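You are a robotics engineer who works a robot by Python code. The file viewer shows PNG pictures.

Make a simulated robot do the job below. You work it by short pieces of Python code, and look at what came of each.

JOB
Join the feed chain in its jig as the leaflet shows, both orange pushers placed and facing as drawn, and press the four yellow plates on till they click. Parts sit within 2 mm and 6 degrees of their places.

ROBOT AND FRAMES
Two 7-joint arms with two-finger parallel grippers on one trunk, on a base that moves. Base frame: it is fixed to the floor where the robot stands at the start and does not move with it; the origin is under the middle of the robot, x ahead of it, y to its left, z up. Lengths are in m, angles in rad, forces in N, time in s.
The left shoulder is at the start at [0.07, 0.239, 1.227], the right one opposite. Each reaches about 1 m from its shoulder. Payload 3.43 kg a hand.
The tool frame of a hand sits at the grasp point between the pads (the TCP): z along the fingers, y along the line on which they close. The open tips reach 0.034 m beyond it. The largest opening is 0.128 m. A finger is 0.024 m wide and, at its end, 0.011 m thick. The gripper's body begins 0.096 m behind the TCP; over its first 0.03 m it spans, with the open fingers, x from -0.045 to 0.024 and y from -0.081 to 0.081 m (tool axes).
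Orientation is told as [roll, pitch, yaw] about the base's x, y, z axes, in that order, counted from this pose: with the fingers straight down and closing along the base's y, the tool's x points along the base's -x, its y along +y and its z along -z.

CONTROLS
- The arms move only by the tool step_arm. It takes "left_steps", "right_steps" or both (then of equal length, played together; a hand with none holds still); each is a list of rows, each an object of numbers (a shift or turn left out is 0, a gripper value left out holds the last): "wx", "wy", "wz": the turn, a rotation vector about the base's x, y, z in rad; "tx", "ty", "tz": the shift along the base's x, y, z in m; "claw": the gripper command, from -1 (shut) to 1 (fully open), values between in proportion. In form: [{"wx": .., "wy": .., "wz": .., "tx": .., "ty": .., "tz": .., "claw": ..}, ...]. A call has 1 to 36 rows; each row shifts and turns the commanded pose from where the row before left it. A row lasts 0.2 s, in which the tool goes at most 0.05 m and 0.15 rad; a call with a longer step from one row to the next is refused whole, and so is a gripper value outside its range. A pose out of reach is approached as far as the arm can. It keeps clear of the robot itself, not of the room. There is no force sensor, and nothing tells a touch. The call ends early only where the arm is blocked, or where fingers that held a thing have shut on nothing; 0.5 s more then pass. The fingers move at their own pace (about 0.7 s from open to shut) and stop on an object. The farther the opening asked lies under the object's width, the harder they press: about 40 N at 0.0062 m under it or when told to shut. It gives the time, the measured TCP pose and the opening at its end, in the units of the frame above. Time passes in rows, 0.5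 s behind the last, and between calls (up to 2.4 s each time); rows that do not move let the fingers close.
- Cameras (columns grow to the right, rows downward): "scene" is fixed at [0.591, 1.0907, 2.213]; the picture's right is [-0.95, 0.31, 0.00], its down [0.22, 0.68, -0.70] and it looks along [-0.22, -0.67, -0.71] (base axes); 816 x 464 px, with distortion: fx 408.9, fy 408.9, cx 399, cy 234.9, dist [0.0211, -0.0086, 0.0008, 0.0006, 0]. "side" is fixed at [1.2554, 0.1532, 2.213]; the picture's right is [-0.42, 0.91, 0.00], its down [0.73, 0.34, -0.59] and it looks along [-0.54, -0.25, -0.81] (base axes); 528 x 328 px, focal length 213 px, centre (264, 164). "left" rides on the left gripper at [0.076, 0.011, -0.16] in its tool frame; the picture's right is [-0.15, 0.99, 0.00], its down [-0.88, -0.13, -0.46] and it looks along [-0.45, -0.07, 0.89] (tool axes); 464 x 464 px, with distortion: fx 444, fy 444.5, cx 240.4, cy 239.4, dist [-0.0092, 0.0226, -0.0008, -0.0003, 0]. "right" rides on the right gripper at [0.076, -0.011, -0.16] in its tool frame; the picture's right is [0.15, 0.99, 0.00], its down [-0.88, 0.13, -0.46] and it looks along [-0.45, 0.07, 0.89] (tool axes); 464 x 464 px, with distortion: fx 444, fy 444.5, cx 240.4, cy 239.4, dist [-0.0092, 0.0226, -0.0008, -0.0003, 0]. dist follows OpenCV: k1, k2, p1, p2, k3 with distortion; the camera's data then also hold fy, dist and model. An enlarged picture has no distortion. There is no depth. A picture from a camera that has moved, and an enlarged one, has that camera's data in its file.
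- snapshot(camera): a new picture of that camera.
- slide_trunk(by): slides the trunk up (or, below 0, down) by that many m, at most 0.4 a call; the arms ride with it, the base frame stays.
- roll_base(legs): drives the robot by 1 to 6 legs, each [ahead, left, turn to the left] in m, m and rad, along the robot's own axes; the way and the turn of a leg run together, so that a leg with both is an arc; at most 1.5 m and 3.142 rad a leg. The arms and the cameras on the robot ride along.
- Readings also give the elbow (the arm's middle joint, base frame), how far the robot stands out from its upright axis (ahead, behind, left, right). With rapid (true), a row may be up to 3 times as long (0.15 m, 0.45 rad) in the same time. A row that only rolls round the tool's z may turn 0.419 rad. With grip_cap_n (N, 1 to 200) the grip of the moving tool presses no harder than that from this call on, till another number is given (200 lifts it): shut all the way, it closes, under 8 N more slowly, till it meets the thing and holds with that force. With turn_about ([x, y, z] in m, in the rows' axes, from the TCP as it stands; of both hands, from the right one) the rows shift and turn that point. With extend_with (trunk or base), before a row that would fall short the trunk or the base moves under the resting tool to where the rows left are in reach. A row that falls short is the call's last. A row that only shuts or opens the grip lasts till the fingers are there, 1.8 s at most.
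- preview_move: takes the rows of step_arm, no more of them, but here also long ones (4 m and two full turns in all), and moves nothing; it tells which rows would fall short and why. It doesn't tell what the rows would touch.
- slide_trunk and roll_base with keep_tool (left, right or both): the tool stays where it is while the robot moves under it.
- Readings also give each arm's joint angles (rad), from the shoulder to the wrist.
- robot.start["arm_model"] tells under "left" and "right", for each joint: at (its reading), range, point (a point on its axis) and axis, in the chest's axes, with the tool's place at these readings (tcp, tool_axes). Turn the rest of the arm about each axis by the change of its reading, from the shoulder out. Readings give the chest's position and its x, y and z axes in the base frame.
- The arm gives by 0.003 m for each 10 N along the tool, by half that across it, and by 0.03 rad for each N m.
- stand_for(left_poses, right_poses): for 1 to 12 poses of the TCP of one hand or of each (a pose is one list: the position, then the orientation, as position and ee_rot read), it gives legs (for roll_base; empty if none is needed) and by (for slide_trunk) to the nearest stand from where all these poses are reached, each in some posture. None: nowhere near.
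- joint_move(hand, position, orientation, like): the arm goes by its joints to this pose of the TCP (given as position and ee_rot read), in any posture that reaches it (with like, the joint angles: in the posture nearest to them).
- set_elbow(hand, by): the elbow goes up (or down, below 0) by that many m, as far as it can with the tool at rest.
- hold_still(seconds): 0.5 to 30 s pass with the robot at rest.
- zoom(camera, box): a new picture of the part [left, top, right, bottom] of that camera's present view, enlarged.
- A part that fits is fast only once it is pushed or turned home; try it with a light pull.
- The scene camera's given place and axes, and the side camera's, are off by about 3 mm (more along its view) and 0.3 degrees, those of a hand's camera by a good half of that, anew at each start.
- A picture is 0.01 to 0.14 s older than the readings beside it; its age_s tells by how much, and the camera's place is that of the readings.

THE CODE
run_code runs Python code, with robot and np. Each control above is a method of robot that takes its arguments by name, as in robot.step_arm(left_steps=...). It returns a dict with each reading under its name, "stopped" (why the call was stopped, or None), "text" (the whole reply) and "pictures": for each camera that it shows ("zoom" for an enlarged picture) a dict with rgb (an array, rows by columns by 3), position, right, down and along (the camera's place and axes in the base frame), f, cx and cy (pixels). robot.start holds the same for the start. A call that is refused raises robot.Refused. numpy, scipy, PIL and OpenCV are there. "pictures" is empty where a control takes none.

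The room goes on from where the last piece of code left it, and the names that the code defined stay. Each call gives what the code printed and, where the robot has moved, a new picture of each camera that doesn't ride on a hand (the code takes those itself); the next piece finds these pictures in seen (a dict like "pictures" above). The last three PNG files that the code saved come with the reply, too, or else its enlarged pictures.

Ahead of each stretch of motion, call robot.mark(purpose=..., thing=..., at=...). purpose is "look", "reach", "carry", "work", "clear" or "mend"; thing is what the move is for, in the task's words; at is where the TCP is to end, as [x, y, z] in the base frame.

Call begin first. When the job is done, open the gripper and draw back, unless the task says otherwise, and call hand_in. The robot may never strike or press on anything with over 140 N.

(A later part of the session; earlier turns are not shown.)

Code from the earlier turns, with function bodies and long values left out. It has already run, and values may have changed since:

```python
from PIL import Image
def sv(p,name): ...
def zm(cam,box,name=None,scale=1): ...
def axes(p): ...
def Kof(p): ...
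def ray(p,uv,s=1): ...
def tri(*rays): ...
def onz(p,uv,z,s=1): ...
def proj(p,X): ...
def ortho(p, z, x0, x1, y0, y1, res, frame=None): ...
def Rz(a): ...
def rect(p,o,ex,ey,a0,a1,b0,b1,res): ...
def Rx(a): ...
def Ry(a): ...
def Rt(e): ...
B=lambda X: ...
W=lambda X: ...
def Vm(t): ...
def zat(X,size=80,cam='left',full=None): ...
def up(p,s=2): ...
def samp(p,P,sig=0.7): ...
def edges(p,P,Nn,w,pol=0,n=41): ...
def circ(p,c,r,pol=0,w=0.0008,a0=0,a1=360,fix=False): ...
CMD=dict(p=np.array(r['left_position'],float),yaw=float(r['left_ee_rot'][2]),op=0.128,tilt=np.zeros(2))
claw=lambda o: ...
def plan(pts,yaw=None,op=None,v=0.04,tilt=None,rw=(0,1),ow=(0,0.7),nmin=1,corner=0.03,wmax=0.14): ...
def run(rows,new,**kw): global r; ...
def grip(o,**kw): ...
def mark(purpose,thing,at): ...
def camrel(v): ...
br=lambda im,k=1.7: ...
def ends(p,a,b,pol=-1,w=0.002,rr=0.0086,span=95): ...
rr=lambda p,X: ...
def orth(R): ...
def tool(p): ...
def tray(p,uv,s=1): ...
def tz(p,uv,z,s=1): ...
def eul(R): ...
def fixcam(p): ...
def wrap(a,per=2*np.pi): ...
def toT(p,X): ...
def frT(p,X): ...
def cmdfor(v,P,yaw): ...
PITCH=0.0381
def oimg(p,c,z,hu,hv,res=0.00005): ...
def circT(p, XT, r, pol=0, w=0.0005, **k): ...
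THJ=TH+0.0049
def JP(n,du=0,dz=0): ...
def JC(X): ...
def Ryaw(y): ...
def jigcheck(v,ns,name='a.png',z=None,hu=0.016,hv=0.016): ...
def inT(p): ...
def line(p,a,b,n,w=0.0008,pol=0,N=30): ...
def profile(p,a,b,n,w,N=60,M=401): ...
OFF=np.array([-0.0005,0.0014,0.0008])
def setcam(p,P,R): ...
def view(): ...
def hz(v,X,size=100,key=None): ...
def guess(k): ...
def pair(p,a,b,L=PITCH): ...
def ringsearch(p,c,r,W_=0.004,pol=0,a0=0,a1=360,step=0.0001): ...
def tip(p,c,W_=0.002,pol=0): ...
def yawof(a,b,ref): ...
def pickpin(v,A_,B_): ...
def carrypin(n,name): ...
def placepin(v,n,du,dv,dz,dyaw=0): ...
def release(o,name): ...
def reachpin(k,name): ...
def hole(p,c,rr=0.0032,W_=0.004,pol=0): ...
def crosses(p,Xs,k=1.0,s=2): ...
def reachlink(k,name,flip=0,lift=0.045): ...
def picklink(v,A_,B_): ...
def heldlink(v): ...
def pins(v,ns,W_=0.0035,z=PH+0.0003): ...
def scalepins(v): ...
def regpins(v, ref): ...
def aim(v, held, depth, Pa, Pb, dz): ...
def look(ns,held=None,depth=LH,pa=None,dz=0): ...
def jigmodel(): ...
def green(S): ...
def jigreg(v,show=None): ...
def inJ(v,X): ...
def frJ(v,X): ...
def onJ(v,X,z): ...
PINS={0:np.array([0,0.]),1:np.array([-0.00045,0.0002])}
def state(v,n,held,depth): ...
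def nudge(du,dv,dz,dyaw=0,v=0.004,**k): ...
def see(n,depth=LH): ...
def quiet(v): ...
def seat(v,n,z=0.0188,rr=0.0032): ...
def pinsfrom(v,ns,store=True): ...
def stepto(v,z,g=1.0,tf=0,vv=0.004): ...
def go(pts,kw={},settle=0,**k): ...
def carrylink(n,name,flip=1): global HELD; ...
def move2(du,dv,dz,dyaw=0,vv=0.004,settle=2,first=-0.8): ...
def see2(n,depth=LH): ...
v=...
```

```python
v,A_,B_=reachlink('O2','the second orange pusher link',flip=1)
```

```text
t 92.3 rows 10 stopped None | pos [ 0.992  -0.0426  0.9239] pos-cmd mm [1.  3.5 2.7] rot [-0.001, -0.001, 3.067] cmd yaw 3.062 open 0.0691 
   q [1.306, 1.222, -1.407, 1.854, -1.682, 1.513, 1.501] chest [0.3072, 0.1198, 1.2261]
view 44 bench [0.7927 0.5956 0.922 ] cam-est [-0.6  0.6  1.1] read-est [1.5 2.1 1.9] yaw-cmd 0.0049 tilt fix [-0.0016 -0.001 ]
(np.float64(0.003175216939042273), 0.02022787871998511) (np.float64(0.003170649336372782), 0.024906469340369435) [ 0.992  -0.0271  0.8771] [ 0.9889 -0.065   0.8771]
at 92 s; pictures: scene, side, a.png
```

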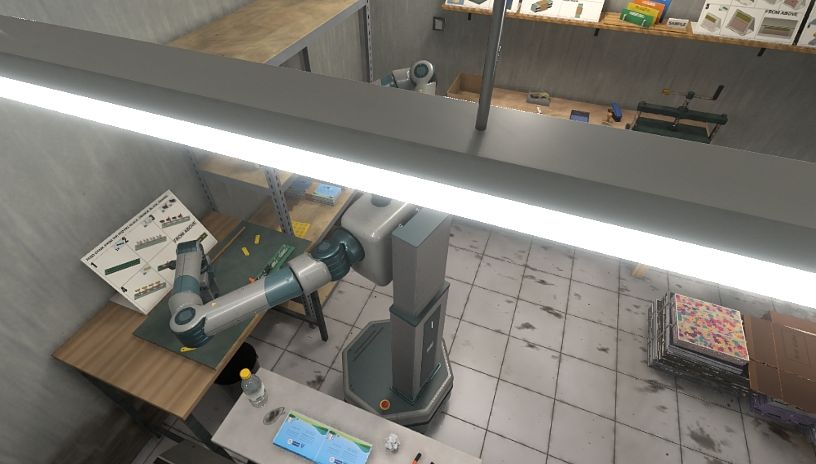

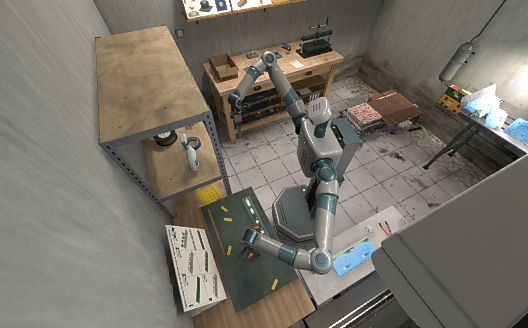

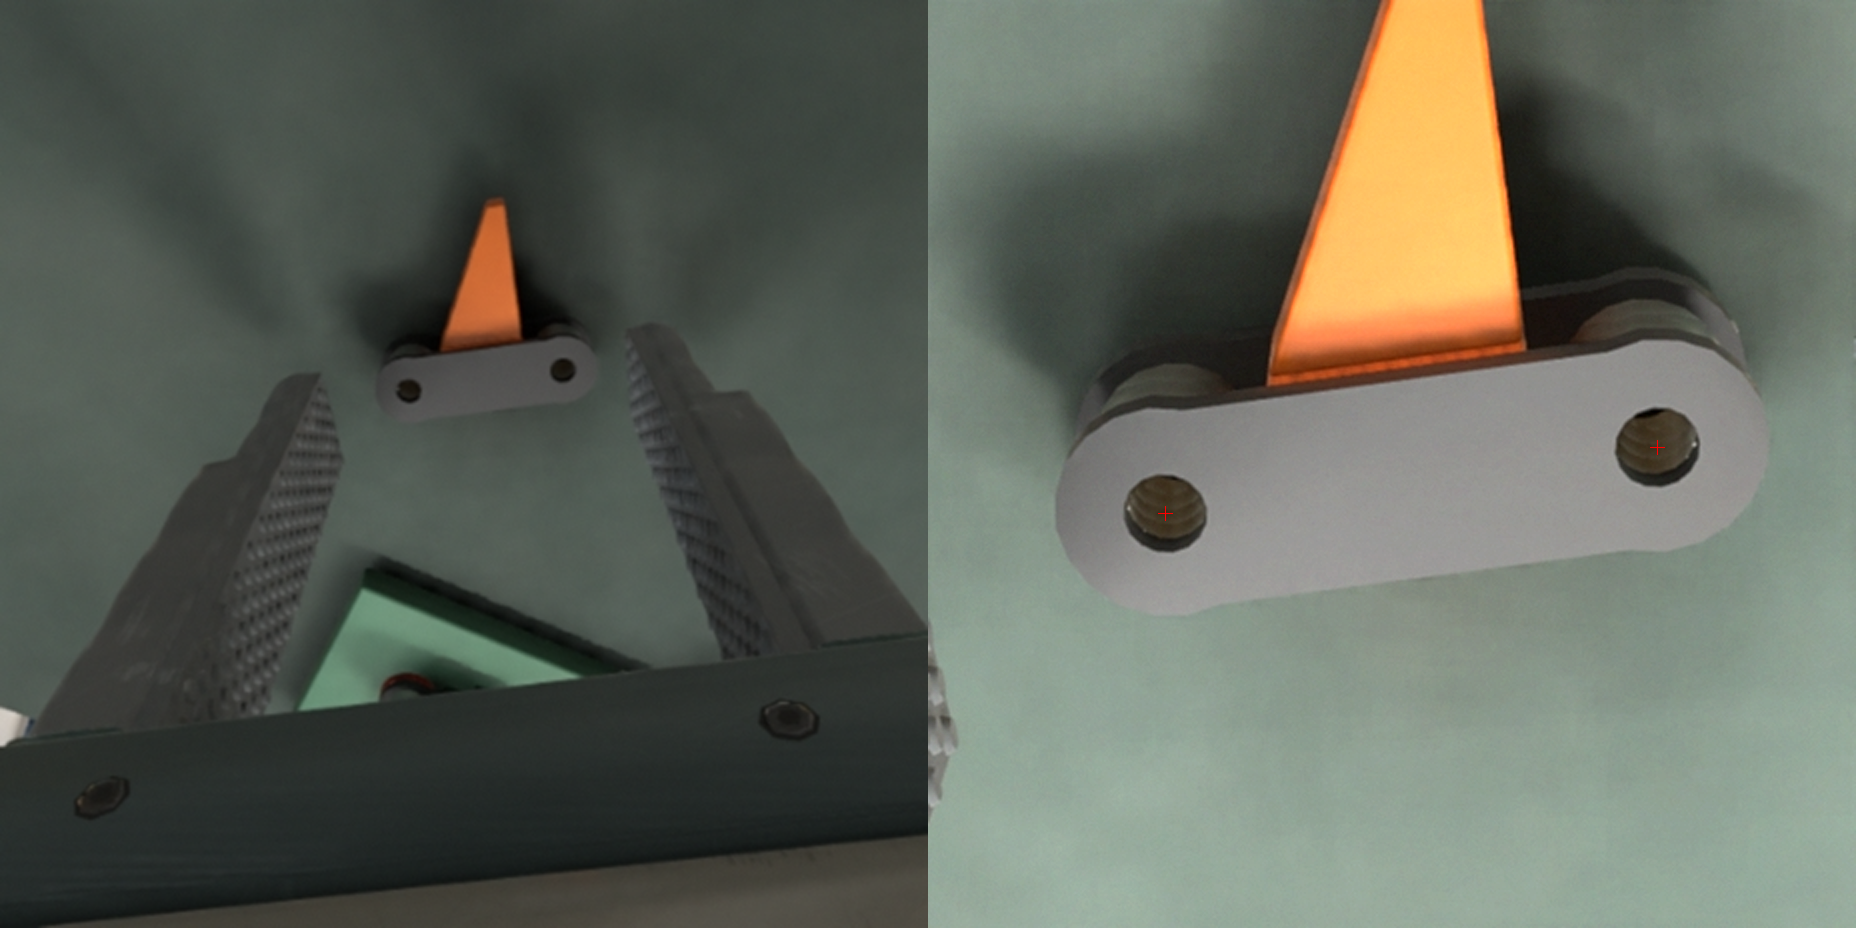

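```python
picklink(v,A_,B_)
v=carrylink(6,'the second orange pusher link onto pins 6 and 7')
```

```text
move [ -0.074   -1.3495 -28.2828] -0.006479936949536302
t 93.5 rows 4 stopped None | pos [ 0.993  -0.0458  0.8975] pos-cmd mm [2.1 1.6 4.6] rot [-0.003, 0.001, 3.059] cmd yaw 3.055 open 0.069 
   q [1.26, 1.208, -1.422, 1.834, -1.717, 1.463, 1.491] chest [0.3071, 0.1199, 1.2261]
t 94.4 rows 1 stopped None | pos [ 0.993  -0.0461  0.8974] pos-cmd mm [2.1 1.3 4.5] rot [-0.003, -0.001, 3.059] cmd yaw 3.055 open 0.0533 
   q [1.26, 1.208, -1.421, 1.833, -1.716, 1.463, 1.489] chest [0.3071, 0.1199, 1.226]
t 98.4 rows 16 stopped None | pos [ 0.7387 -0.1888  0.9382] pos-cmd mm [0.9 2.3 2.4] rot [-0.002, -0.002, 2.458] cmd yaw 2.457 open 0.0532 
   q [1.372, 0.712, -1.456, 2.11, -1.71, 1.635, 1.649] chest [0.3064, 0.1191, 1.2234]
view 45 bench [0.6895 0.3226 0.9366] cam-est [-0.5  0.6  2.1] read-est [1.4 0.9 1.6] yaw-cmd 0.0025 tilt fix [-0.0021 -0.0004]
held [ -1.2697 -19.1475  17.2649] [-0.9869 18.9515 17.2649] (np.float64(0.003183453281070259), 0.033137576086336544) (np.float64(0.003203876698990577), 0.02919026885597453)
jigreg shift [-1.17 -0.28 -1.76] rot [-0.5 -0.  -2. ] n 254 24 res 0.019 0.023
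pin 4 [-0.42  0.25] r 1.232 e 0.017 True
pin 5 [0.   0.22] r 1.227 e 0.012 True
pin 8 [-0.34  0.2 ] r 1.235 e 0.011 True
need du 0.77 dv -0.14 dyaw -0.0302 | underside z 28.94 28.87 | arm err [1.17 0.25 1.76] tool z in jig [-0.0017  0.0019]
at 98 s; pictures: scene, side, a.png, b.png
```

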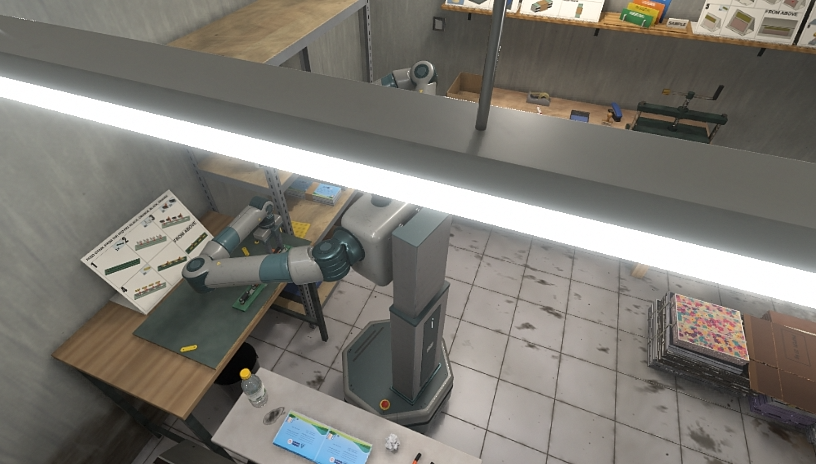

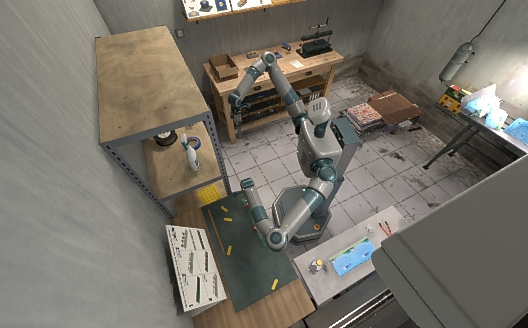

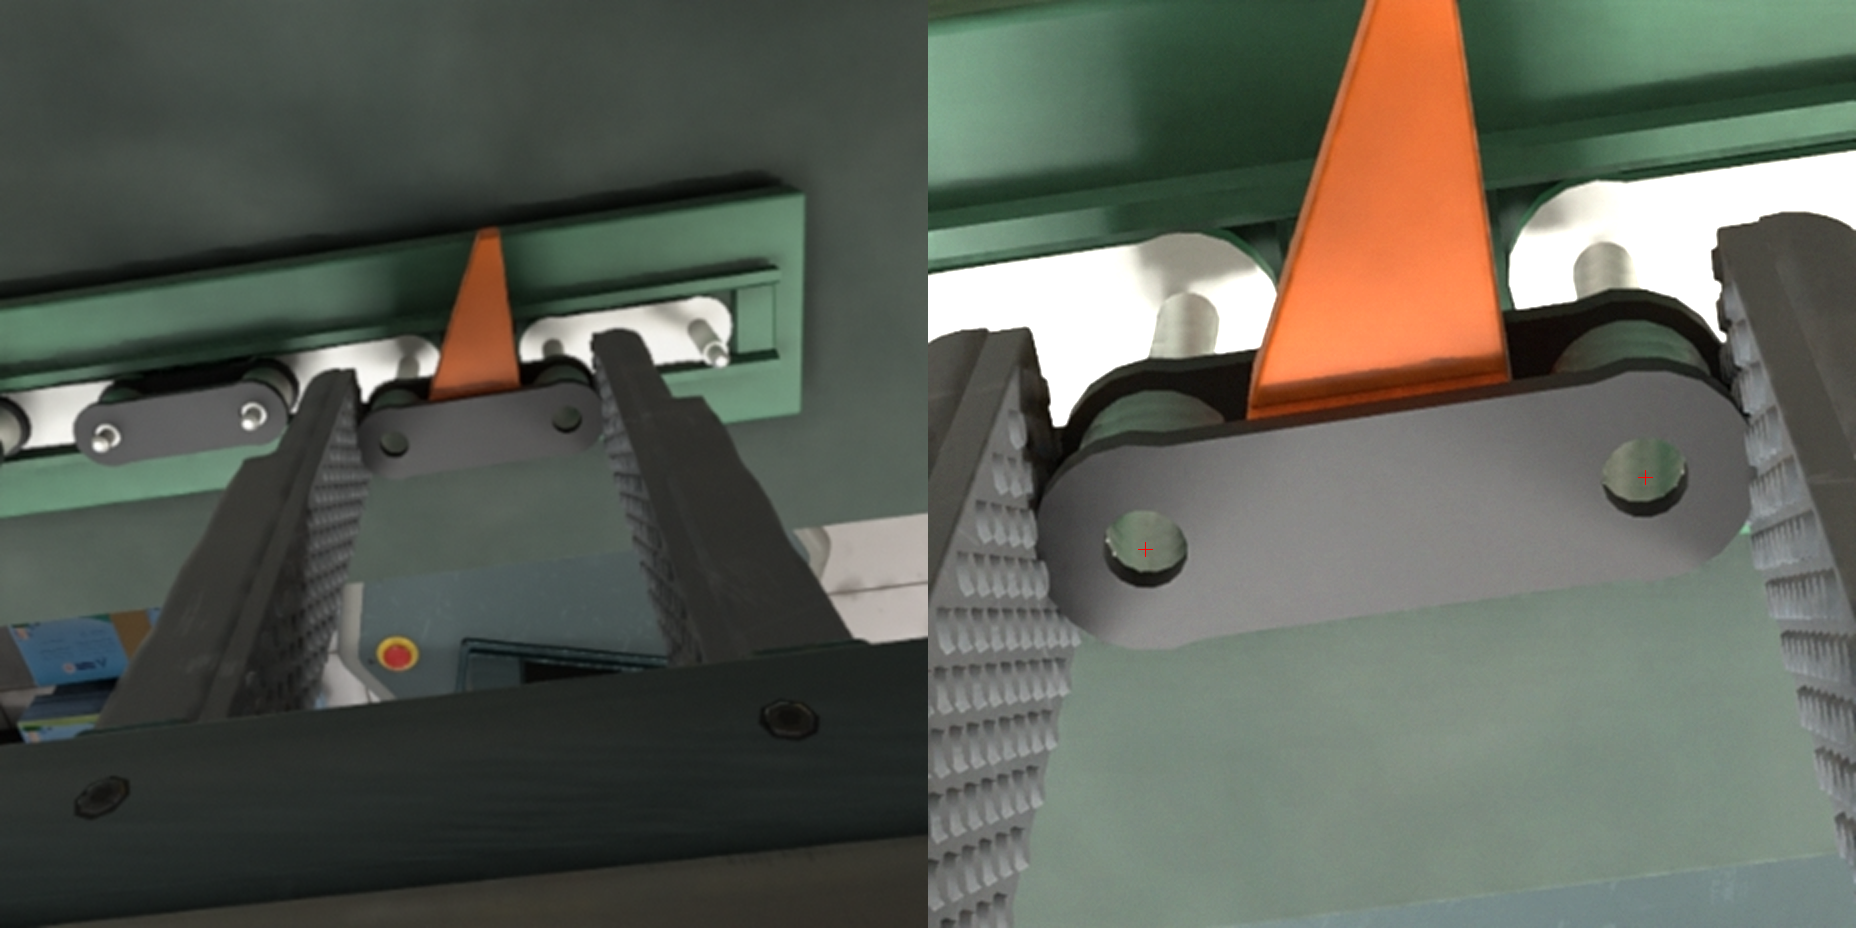

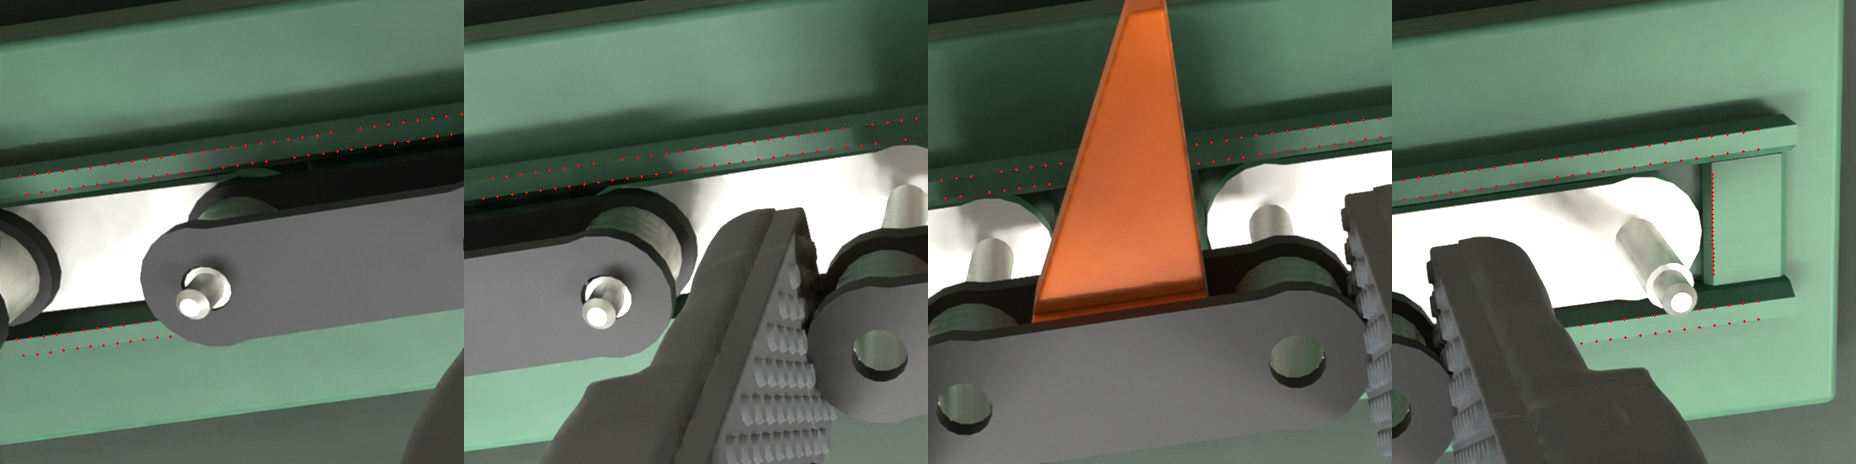

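```python
move2(0.95,-0.2,-10.4,-0.031,vv=0.004); v=see2(6)
```

```text
t 99.6 rows 6 stopped None | pos [ 0.7386 -0.1892  0.9273] pos-cmd mm [0.2 2.6 1.9] rot [-0.006, 0.004, 2.433] cmd yaw 2.426 open 0.0532 
   q [1.354, 0.71, -1.468, 2.108, -1.738, 1.627, 1.623] chest [0.3064, 0.1191, 1.2234]
view 46 bench [0.6905 0.3224 0.9262] cam-est [1.3 0.2 1.3] read-est [0.7 1.2 1.1] yaw-cmd 0.0078 tilt fix [-0.0015  0.0075]
jigreg shift [-0.31 -0.22 -1.1 ] rot [ 0.1  0.  -0.8] n 231 24 res 0.026 0.022
pin 5 [-0.05  0.34] r 1.229 e 0.017 True
pin 8 [-0.42  0.19] r 1.224 e 0.009 True
need du 0.44 dv -0.09 dyaw -0.0034 | underside z 17.94 17.72 | arm err [0.31 0.23 1.1 ] tool z in jig [0.0049 0.0058]
at 100 s; pictures: scene, side, a.png
```

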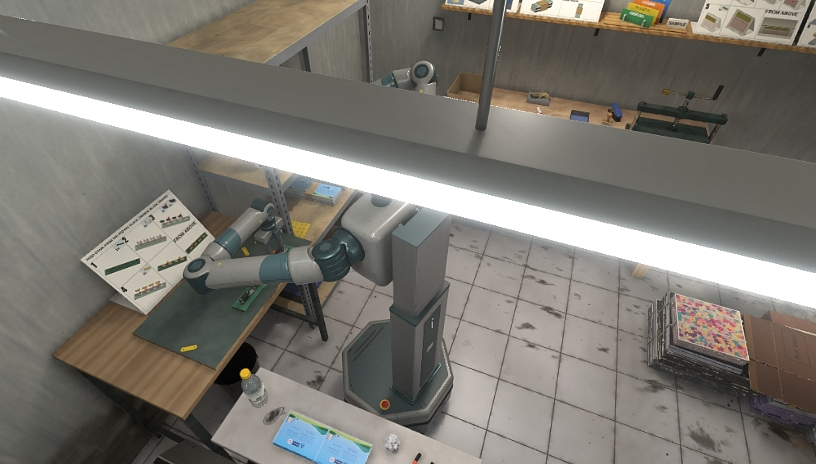

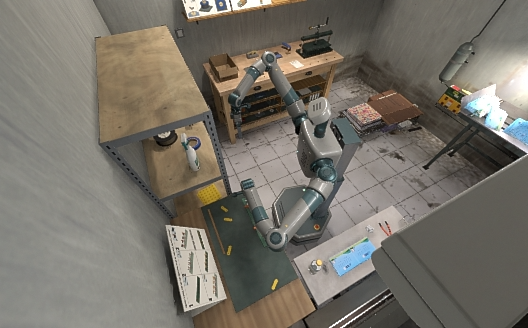

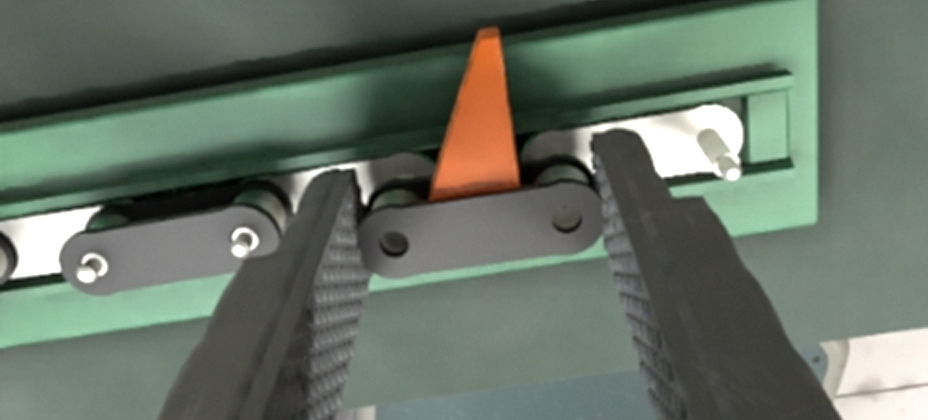

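```python
move2(0.3,0,-14.2,vv=0.006,settle=0,first=-2); v=see2(6)
if v['st'][2]<0.006:
    mark('clear','the second orange pusher link',CMD['p']+OFF+[0,0,0.04]); grip(0.062)
    v=view(); jigreg(v); seat(v,6); pinsfrom(v,(4,5,8))
print({k:(x*1e3).round(2) for k,x in sorted(PINS.items())})
```

```text
t 100.8 rows 4 stopped None | pos [ 0.7387 -0.1905  0.9142] pos-cmd mm [0.1 1.5 3. ] rot [0.002, 0.007, 2.428] cmd yaw 2.426 open 0.0532 
   q [1.332, 0.71, -1.477, 2.1, -1.766, 1.606, 1.609] chest [0.3063, 0.1192, 1.2234]
view 47 bench [0.6908 0.3224 0.912 ] cam-est [ 0.4 -1.9  1.4] read-est [0.6 0.1 2.2] yaw-cmd 0.0024 tilt fix [0.0057 0.0037]
jigreg shift [-0.91  0.33 -1.83] rot [-0.  -0.  -1.6] n 167 25 res 0.022 0.019
pin 5 [-0.28 -0.08] r 1.227 e 0.018 True
pin 8 [-0.33 -0.11] r 1.226 e 0.012 True
need du -0.52 dv 0.38 dyaw 0.0012 | underside z 4.33 4.40 | arm err [ 0.91 -0.33  1.83] tool z in jig [ 0.0065 -0.002 ]
t 101.5 rows 1 stopped None | pos [ 0.7383 -0.1903  0.9142] pos-cmd mm [-0.3  1.7  3. ] rot [0.002, 0.007, 2.426] cmd yaw 2.426 open 0.0623 
   q [1.339, 0.712, -1.492, 2.1, -1.768, 1.593, 1.609] chest [0.3055, 0.1196, 1.2281]
view 48 bench [0.6908 0.3224 0.912 ] cam-est [ 0.1 -1.7  1.4] read-est [0.2 0.3 2.2] yaw-cmd 0.0004 tilt fix [0.0057 0.0039]
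jigreg shift [-0.55  0.35 -1.88] rot [-0.1  0.  -0.9] n 175 24 res 0.025 0.019
pin 6 [ 0.5404 -0.0872] r 1.232 e 0.020
pin 7 [ 0.2971 -0.0623] r 1.222 e 0.016
[(-7.95, -180), (8.22, -390), (9.32, 115), (10.0, -93), (10.43, 42), (11.7, 290)]
pin 4 [-0.51  0.58] r 1.239 e 0.020 True
pin 5 [0.09 1.89] r 1.317 e 0.073 False
pin 8 [-0.36 -0.11] r 1.227 e 0.009 True
{0: array([-0.06,  0.  ]), 1: array([-0.55,  0.1 ]), 2: array([-0.21, -0.45]), 3: array([0.29, 0.27]), 4: array([-0.51,  0.58]), 5: array([-0.28, -0.08]), 6: array([ 0.54, -0.09]), 7: array([ 0.3 , -0.06]), 8: array([-0.36, -0.11])}
at 101 s; pictures: scene, side, a.png
```

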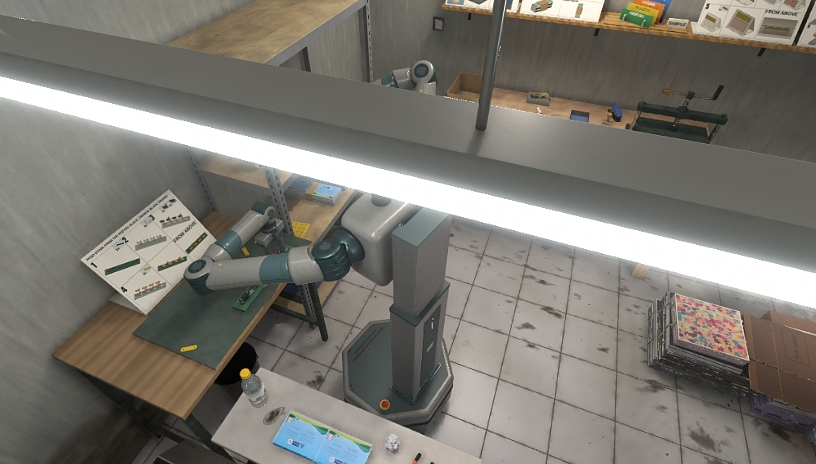

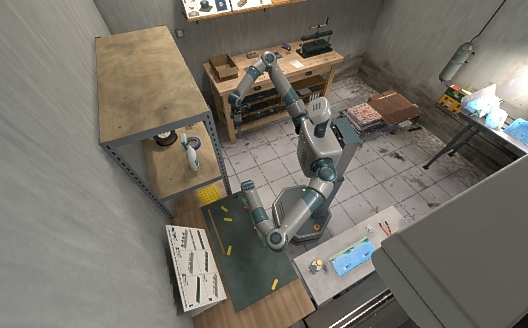

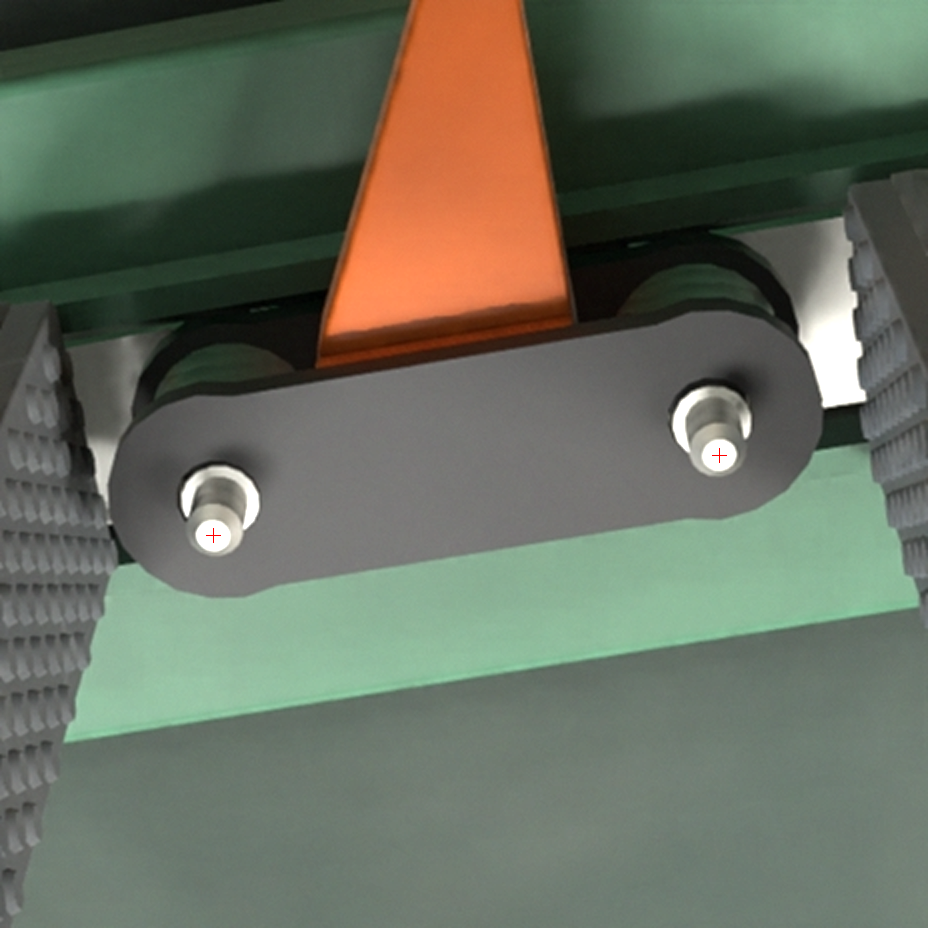

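```python
K1=zm('side',[150,150,290,240],'a.png',2.6)
K2=zm('scene',[170,140,330,270],'b.png',1.7)
for X in ([0.076,0.011,-0.16],[0.11,0.011,-0.16],[0,0,-0.16]):
    print((proj(K1,frT(v,X))[0]+.5)*2.6,(proj(K2,frT(v,X))[0]+.5)*1.7)
```

```text
[835.0637 443.7739] [695.5312 481.0582]
[783.813  463.7737] [654.3832 467.5009]
[953.605 413.954] [779.2798 522.5019]
at 101 s; pictures: a.png, b.png
```

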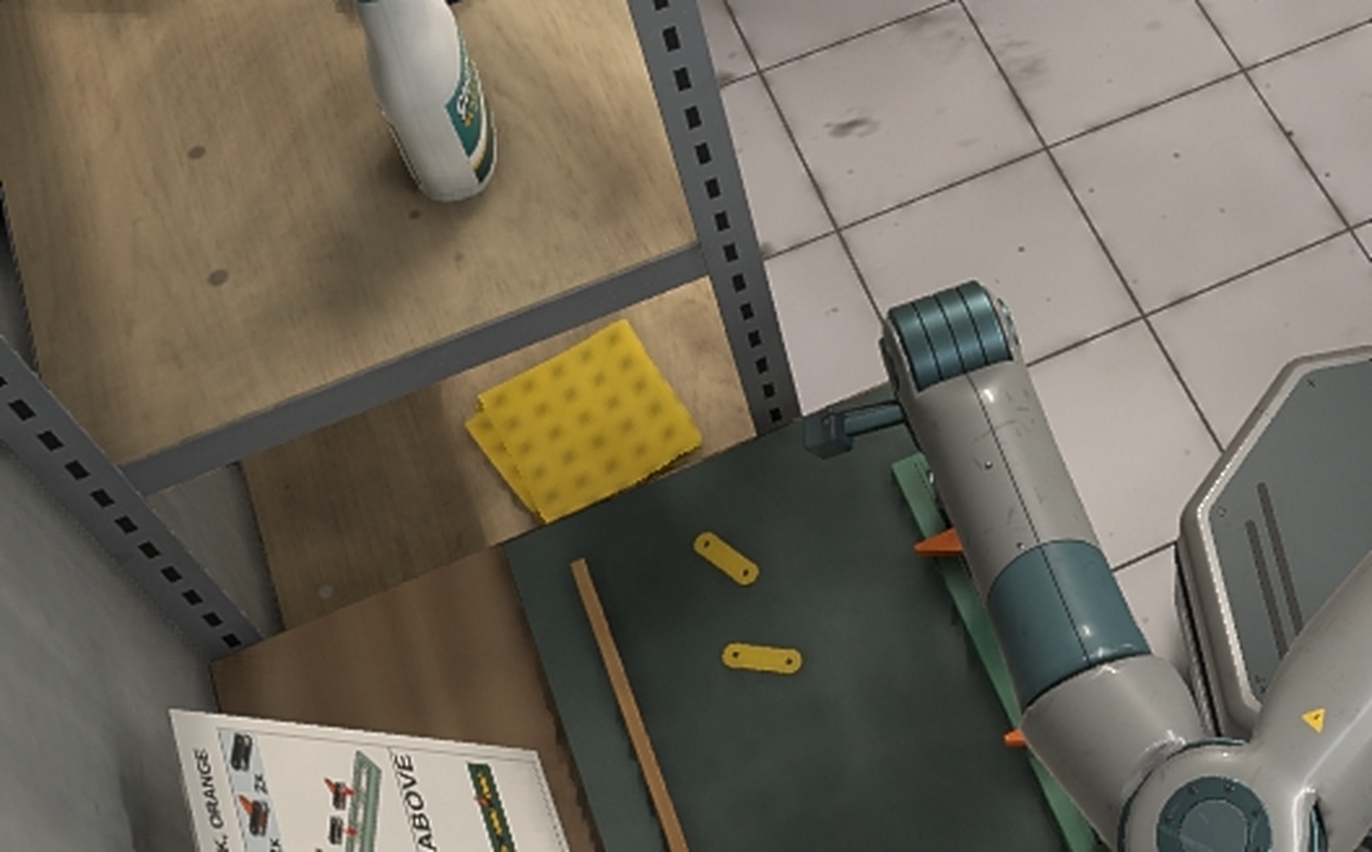

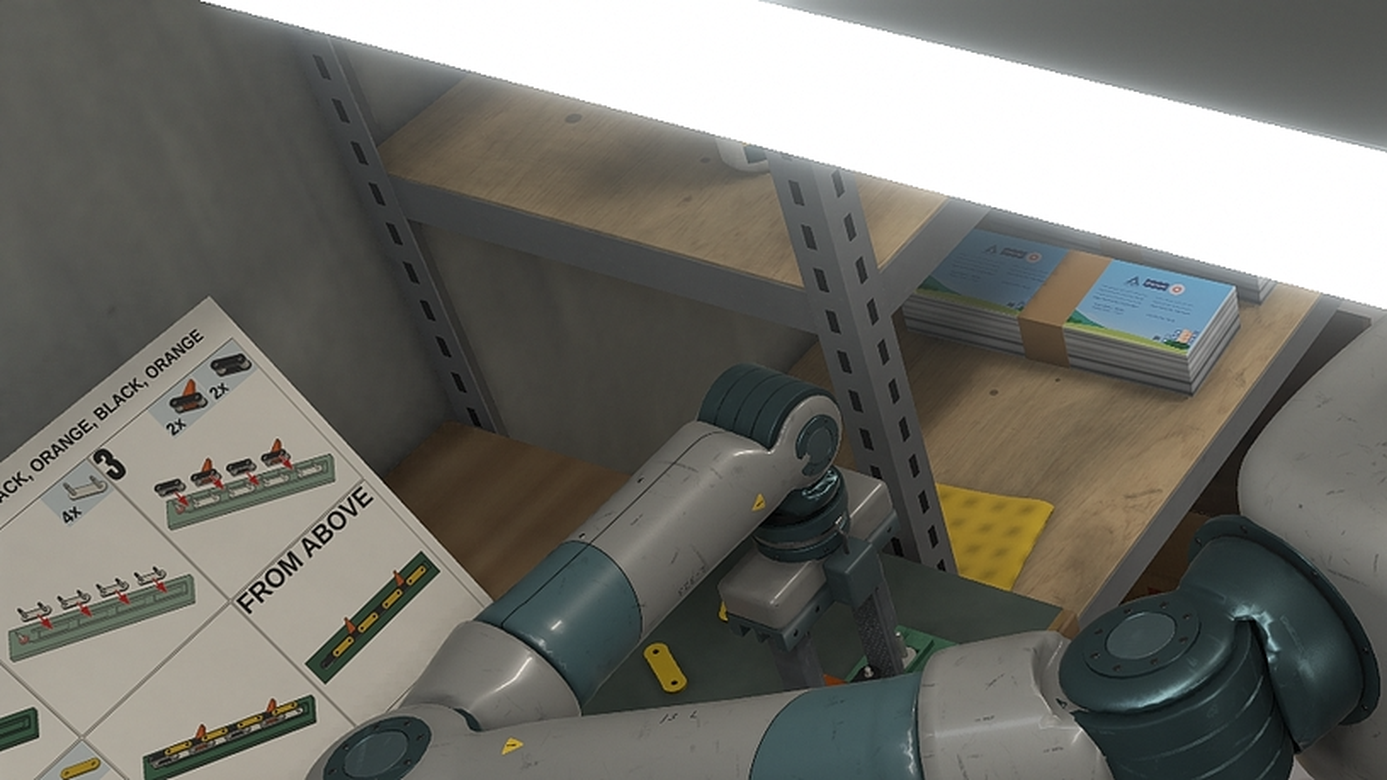

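```python
print('shelf beam',B(tri(ray(K1,(120,467),2.6),ray(K2,(392,175),1.7))[0]),B(tri(ray(K1,(697,241),2.6),ray(K2,(803,289),1.7))[0]))
ZY=0.8622; YT=0.0024
def reachyel(k,name,lift=0.045):
    c,ang=guess(k); hov=np.r_[c[:2],0.910]-OFF
    mark('reach',name,np.r_[c[:2],0.894])
    go([CMD['p']+[0,0,lift],hov+[0,0,0.036],hov],yaw=ang+np.pi/2,v=0.048,rw=(0.2,0.9),corner=0.022,op=0.032,ow=(0.3,0.8),settle=1)
    v=view(); c=np.r_[c[:2],ZY]; p=hz(v,c,135,'part')
    d=Rz(ang)@np.array([0,PITCH/2,0])
    ta=hole(p,c-d,0.0024,pol=1); tb=hole(p,c+d,0.0024,pol=1); A_,B_=pair(p,ta[0],tb[0]); print(ta[1:],tb[1:],A_,B_)
    a,b,e=ends(p,A_,B_,w=0.0006,span=100); print('ends',*pair(p,a,b),e)
    Image.fromarray(np.hstack([up(v['full']),crosses(p,(A_,B_),1.1)])).save('a.png'); return v,A_,B_
v,A_,B_=reachyel('Y2','the first yellow plate')
```

```text
shelf beam [1.1682 0.1325 1.0895] [0.7935 0.1365 1.0944]
t 103.4 rows 9 stopped None | pos [ 0.872  -0.2868  0.913 ] pos-cmd mm [-0.2  1.4  3.8] rot [-0.006, 0.001, 1.87] cmd yaw 1.872 open 0.0321 
   q [1.382, 0.637, -1.471, 1.557, -1.73, 1.555, 0.59] chest [0.3059, 0.1192, 1.228]
view 49 bench [0.8551 0.3331 0.91  ] cam-est [-0.2 -1.1  2.1] read-est [0.3 0.  3. ] yaw-cmd -0.0004 tilt fix [-0.0003  0.0053]
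(np.float64(0.0023597304551736154), 0.015542743884808903) (np.float64(0.002353614823328051), 0.020195605487306322) [ 0.8775 -0.3053  0.8603] [ 0.866  -0.2689  0.8603]
ends [ 0.8774 -0.3049  0.8592] [ 0.8659 -0.2685  0.8592] 0.04121653307085325
at 103 s; pictures: scene, side, a.png
```

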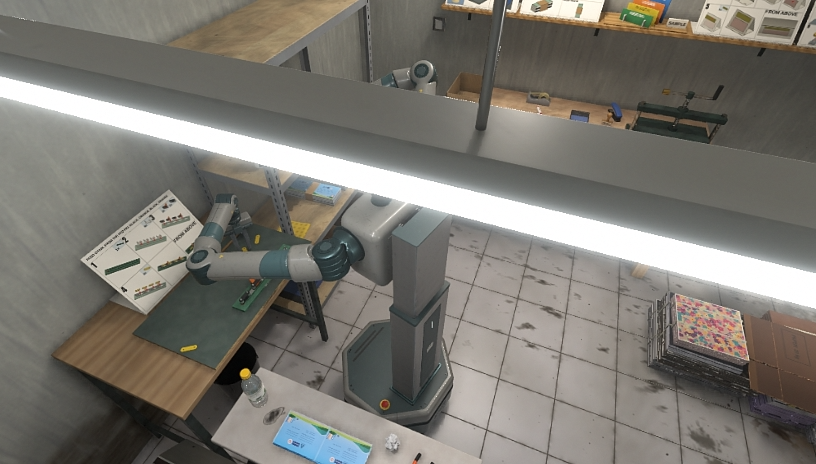

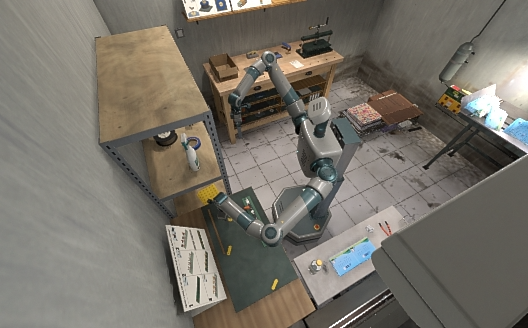

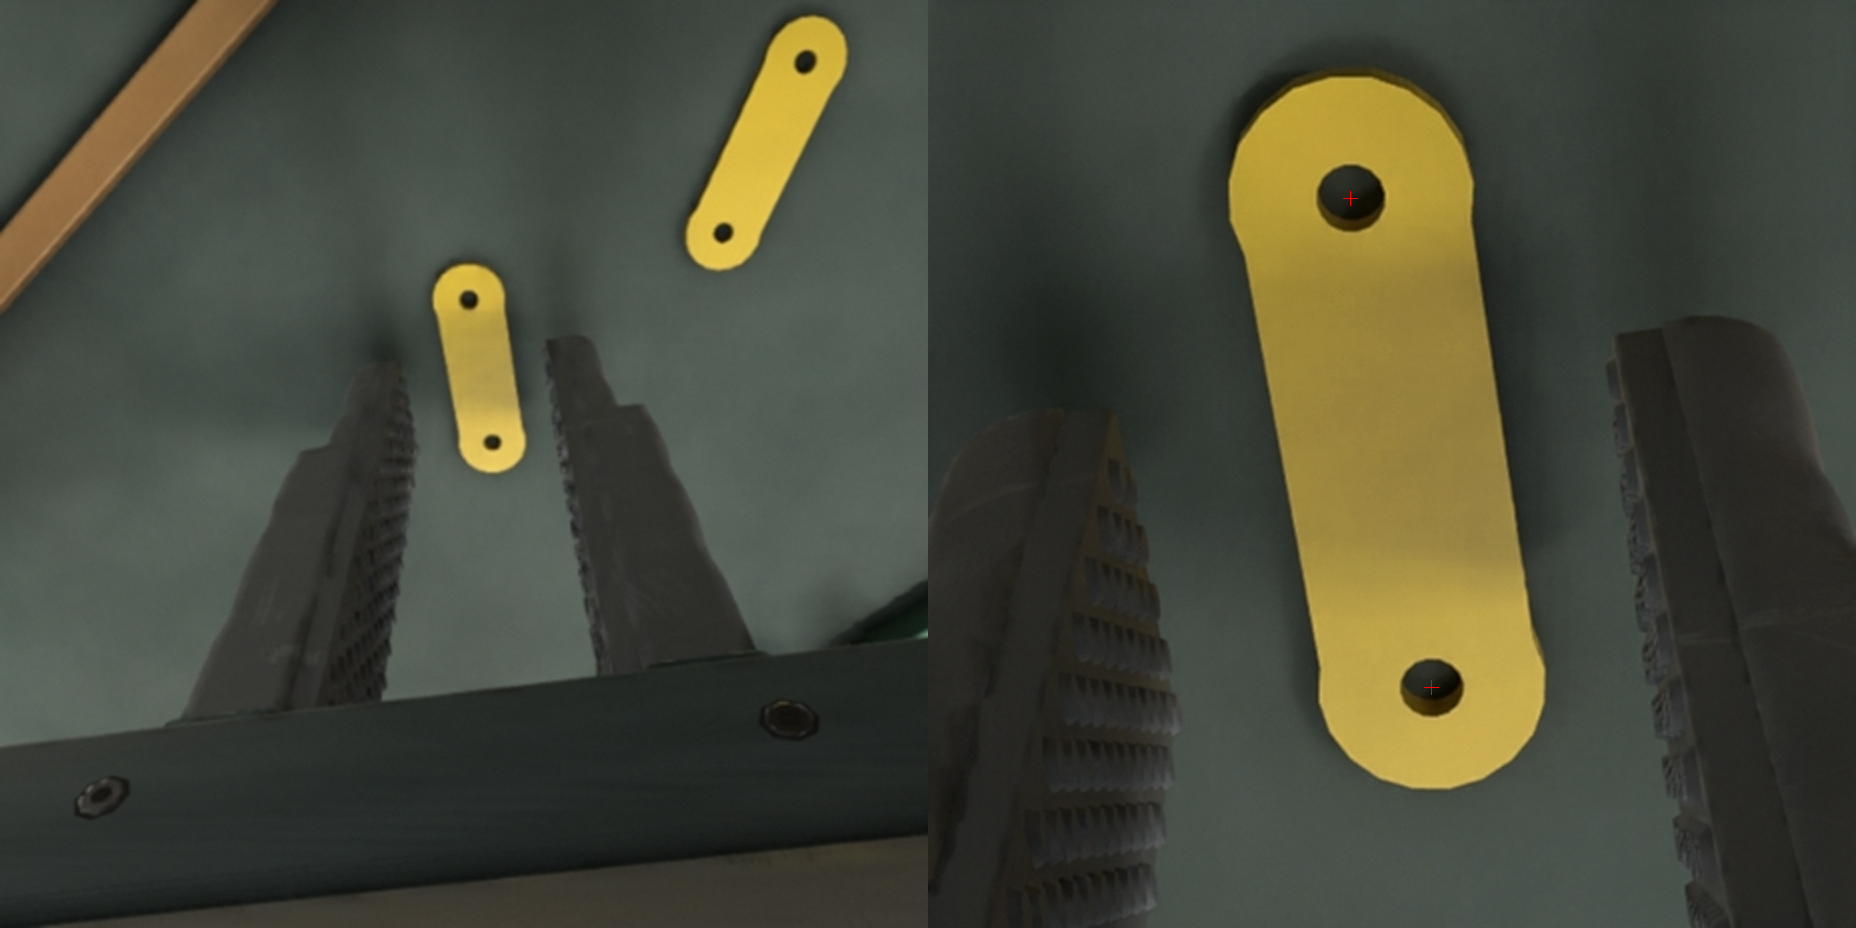

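```python
v['Y1']=setcam(zm('left',[312,2,452,142]),v['P'],v['R']); p=v['Y1']
a=hole(p,onz(v['full'],(805,61),0.8603,2),0.0024,0.001,1); b=hole(p,onz(v['full'],(723,232),0.8603,2),0.0024,0.001,1); Y1est=pair(p,a[0],b[0]); print('Y1',B(Y1est[0]),B(Y1est[1]))
def pickyel(v,A_,B_):
    c=(A_+B_)/2; q,y=cmdfor(v,c+[0,0,0.034-YT-0.001],yawof(A_,B_,v['yaw']-np.pi/2)+np.pi/2); print('move',(q-CMD['p'])*1e3,y-CMD['yaw'])
    assert np.linalg.norm((q-CMD['p'])[:2])<0.007 and abs(q[2]-0.891)<0.003
    go([q+[0,0,0.01],q],yaw=y,v=0.008,tilt=CMD['tilt']+v['tilt']*0.6)
    grip(0,grip_cap_n=40)
def heldyel(v,z=0.0316):
    p=hz(v,frT(v,[0,0,z]),140,'part'); q=inT(p)
    ta=hole(q,[.019,0,z],0.0024,0.003,0); tb=hole(q,[-.019,0,z],0.0024,0.003,0); a,b=pair(q,ta[0],tb[0]); print('held',a*1e3,b*1e3,'r %.3f %.3f e %.3f %.3f'%(ta[1]*1e3,tb[1]*1e3,ta[2],tb[2])); v['held']=(a,b)
    return crosses(q,(a,b),1.3)
pickyel(v,A_,B_)
v=view(); Image.fromarray(heldyel(v)).save('a.png')
```

```text
Y1 [0.8616 0.2342 0.8601] [0.8436 0.2678 0.8601]
move [  0.0143  -0.2469 -19.1127] 0.006472064114441345
t 104.5 rows 4 stopped None | pos [ 0.8731 -0.2867  0.8956] pos-cmd mm [0.9 1.8 5.5] rot [-0.002, 0.011, 1.883] cmd yaw 1.878 open 0.0321 
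   q [1.365, 0.639, -1.492, 1.548, -1.744, 1.511, 0.593] chest [0.3065, 0.1186, 1.2279]
t 105.1 rows 1 stopped None | pos [ 0.8732 -0.2866  0.8956] pos-cmd mm [1.  1.9 5.5] rot [-0.002, 0.009, 1.883] cmd yaw 1.878 open 0.0147 
   q [1.365, 0.639, -1.492, 1.548, -1.742, 1.511, 0.593] chest [0.3064, 0.1185, 1.2277]
view 50 bench [0.8552 0.3329 0.8909] cam-est [0.1 0.2 4. ] read-est [1.5 0.5 4.7] yaw-cmd 0.0050 tilt fix [0.0086 0.0033]
held [18.7571 -0.0185 32.1349] [-19.3427  -0.1255  32.1349] r 2.373 2.372 e 0.011 0.022
at 105 s; pictures: scene, side, a.png
```

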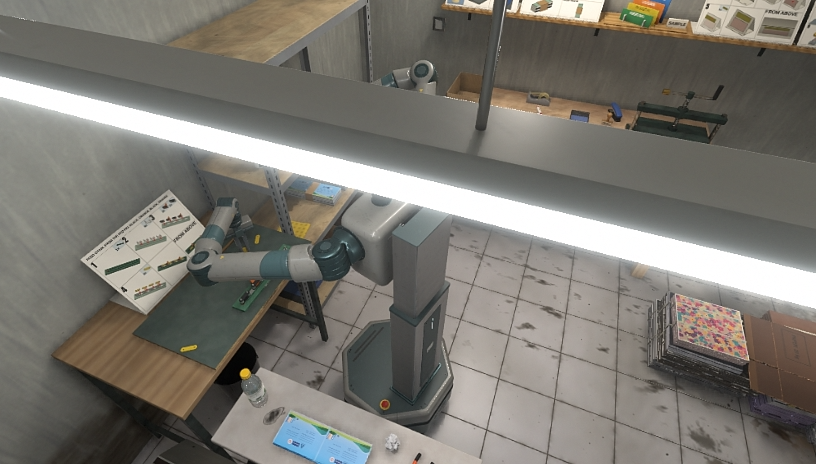

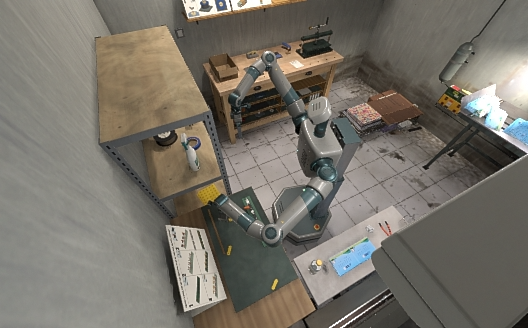

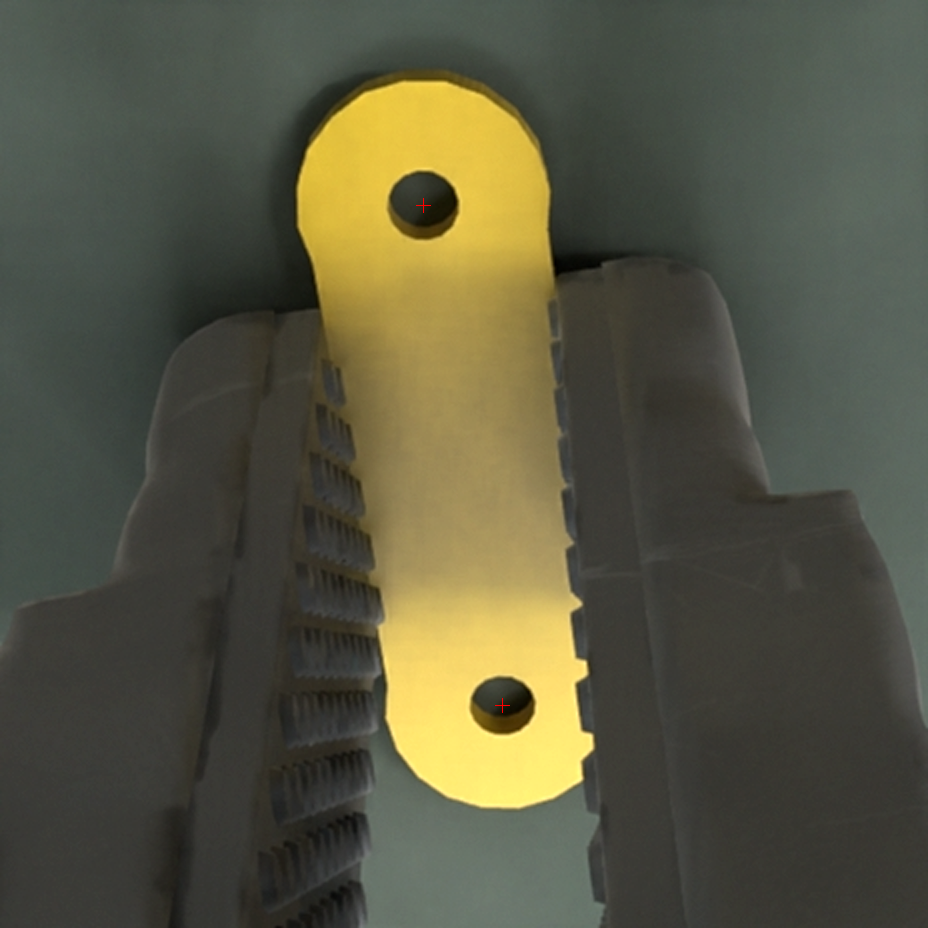

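```python
def levelheld(v):
    a,b=[frT(v,x) for x in v['held']]; o=v['full']['position']; b=o+(b-o)*(a[2]-o[2])/(b[2]-o[2]); a,b=pair(v['full'],a,b); return toT(v,a),toT(v,b)
HELD=levelheld(v); print(HELD[0]*1e3,HELD[1]*1e3)
def carryyel(n,name):
    mark('carry',name,JP(n+.5,dz=0.054)); q=JP(n+.5,du=-0.0003,dz=0.0605)-OFF
    rows,new=plan([CMD['p']+[0,0,0.058],q+[0,0,0.016],q],yaw=THJ+np.pi/2,v=0.045,rw=(0.14,0.85),corner=0.02,wmax=0.148)
    pv=robot.preview_move(left_steps=rows)['text']; assert pv.startswith('every row'),pv
    run(rows+[dict(tx=0.0)]*2,new)
    v=view(); im=heldyel(v); Image.fromarray(np.hstack([br(up(v['full']),1.3),im])).save('a.png'); return v
v=carryyel(5,'the first yellow plate onto pins 5 and 6')
jigreg(v,'b.png')
```

```text
[18.4869 -0.0733 33.0196] [-19.6114  -0.1588  32.6679]
t 108.1 rows 14 stopped None | pos [ 0.7633 -0.1622  0.9358] pos-cmd mm [ 1.1 -0.4  1.7] rot [0.003, 0.002, 0.885] cmd yaw 0.886 open 0.0147 
   q [1.401, 0.813, -1.515, 2.152, -1.705, 1.574, 0.026] chest [0.306, 0.1192, 1.2256]
view 51 bench [0.6898 0.3607 0.9349] cam-est [-0.  -0.6 -1.4] read-est [ 1.6 -1.8  0.9] yaw-cmd 0.0007 tilt fix [ 0.0007 -0.0045]
held [18.7773  0.004  32.0786] [-19.3225  -0.1149  32.0786] r 2.394 2.390 e 0.024 0.030
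numpy/_core/fromnumeric.py:3860: RuntimeWarning: Mean of empty slice.
  return _methods._mean(a, axis=axis, dtype=dtype,
numpy/_core/_methods.py:144: RuntimeWarning: invalid value encountered in scalar divide
  ret = ret.dtype.type(ret / rcount)
jigreg shift [-0.71  8.53 -0.37] rot [ 0.2 -0.  -2.2] n 174 0 res 0.024 nan
at 108 s; pictures: scene, side, a.png, b.png
```

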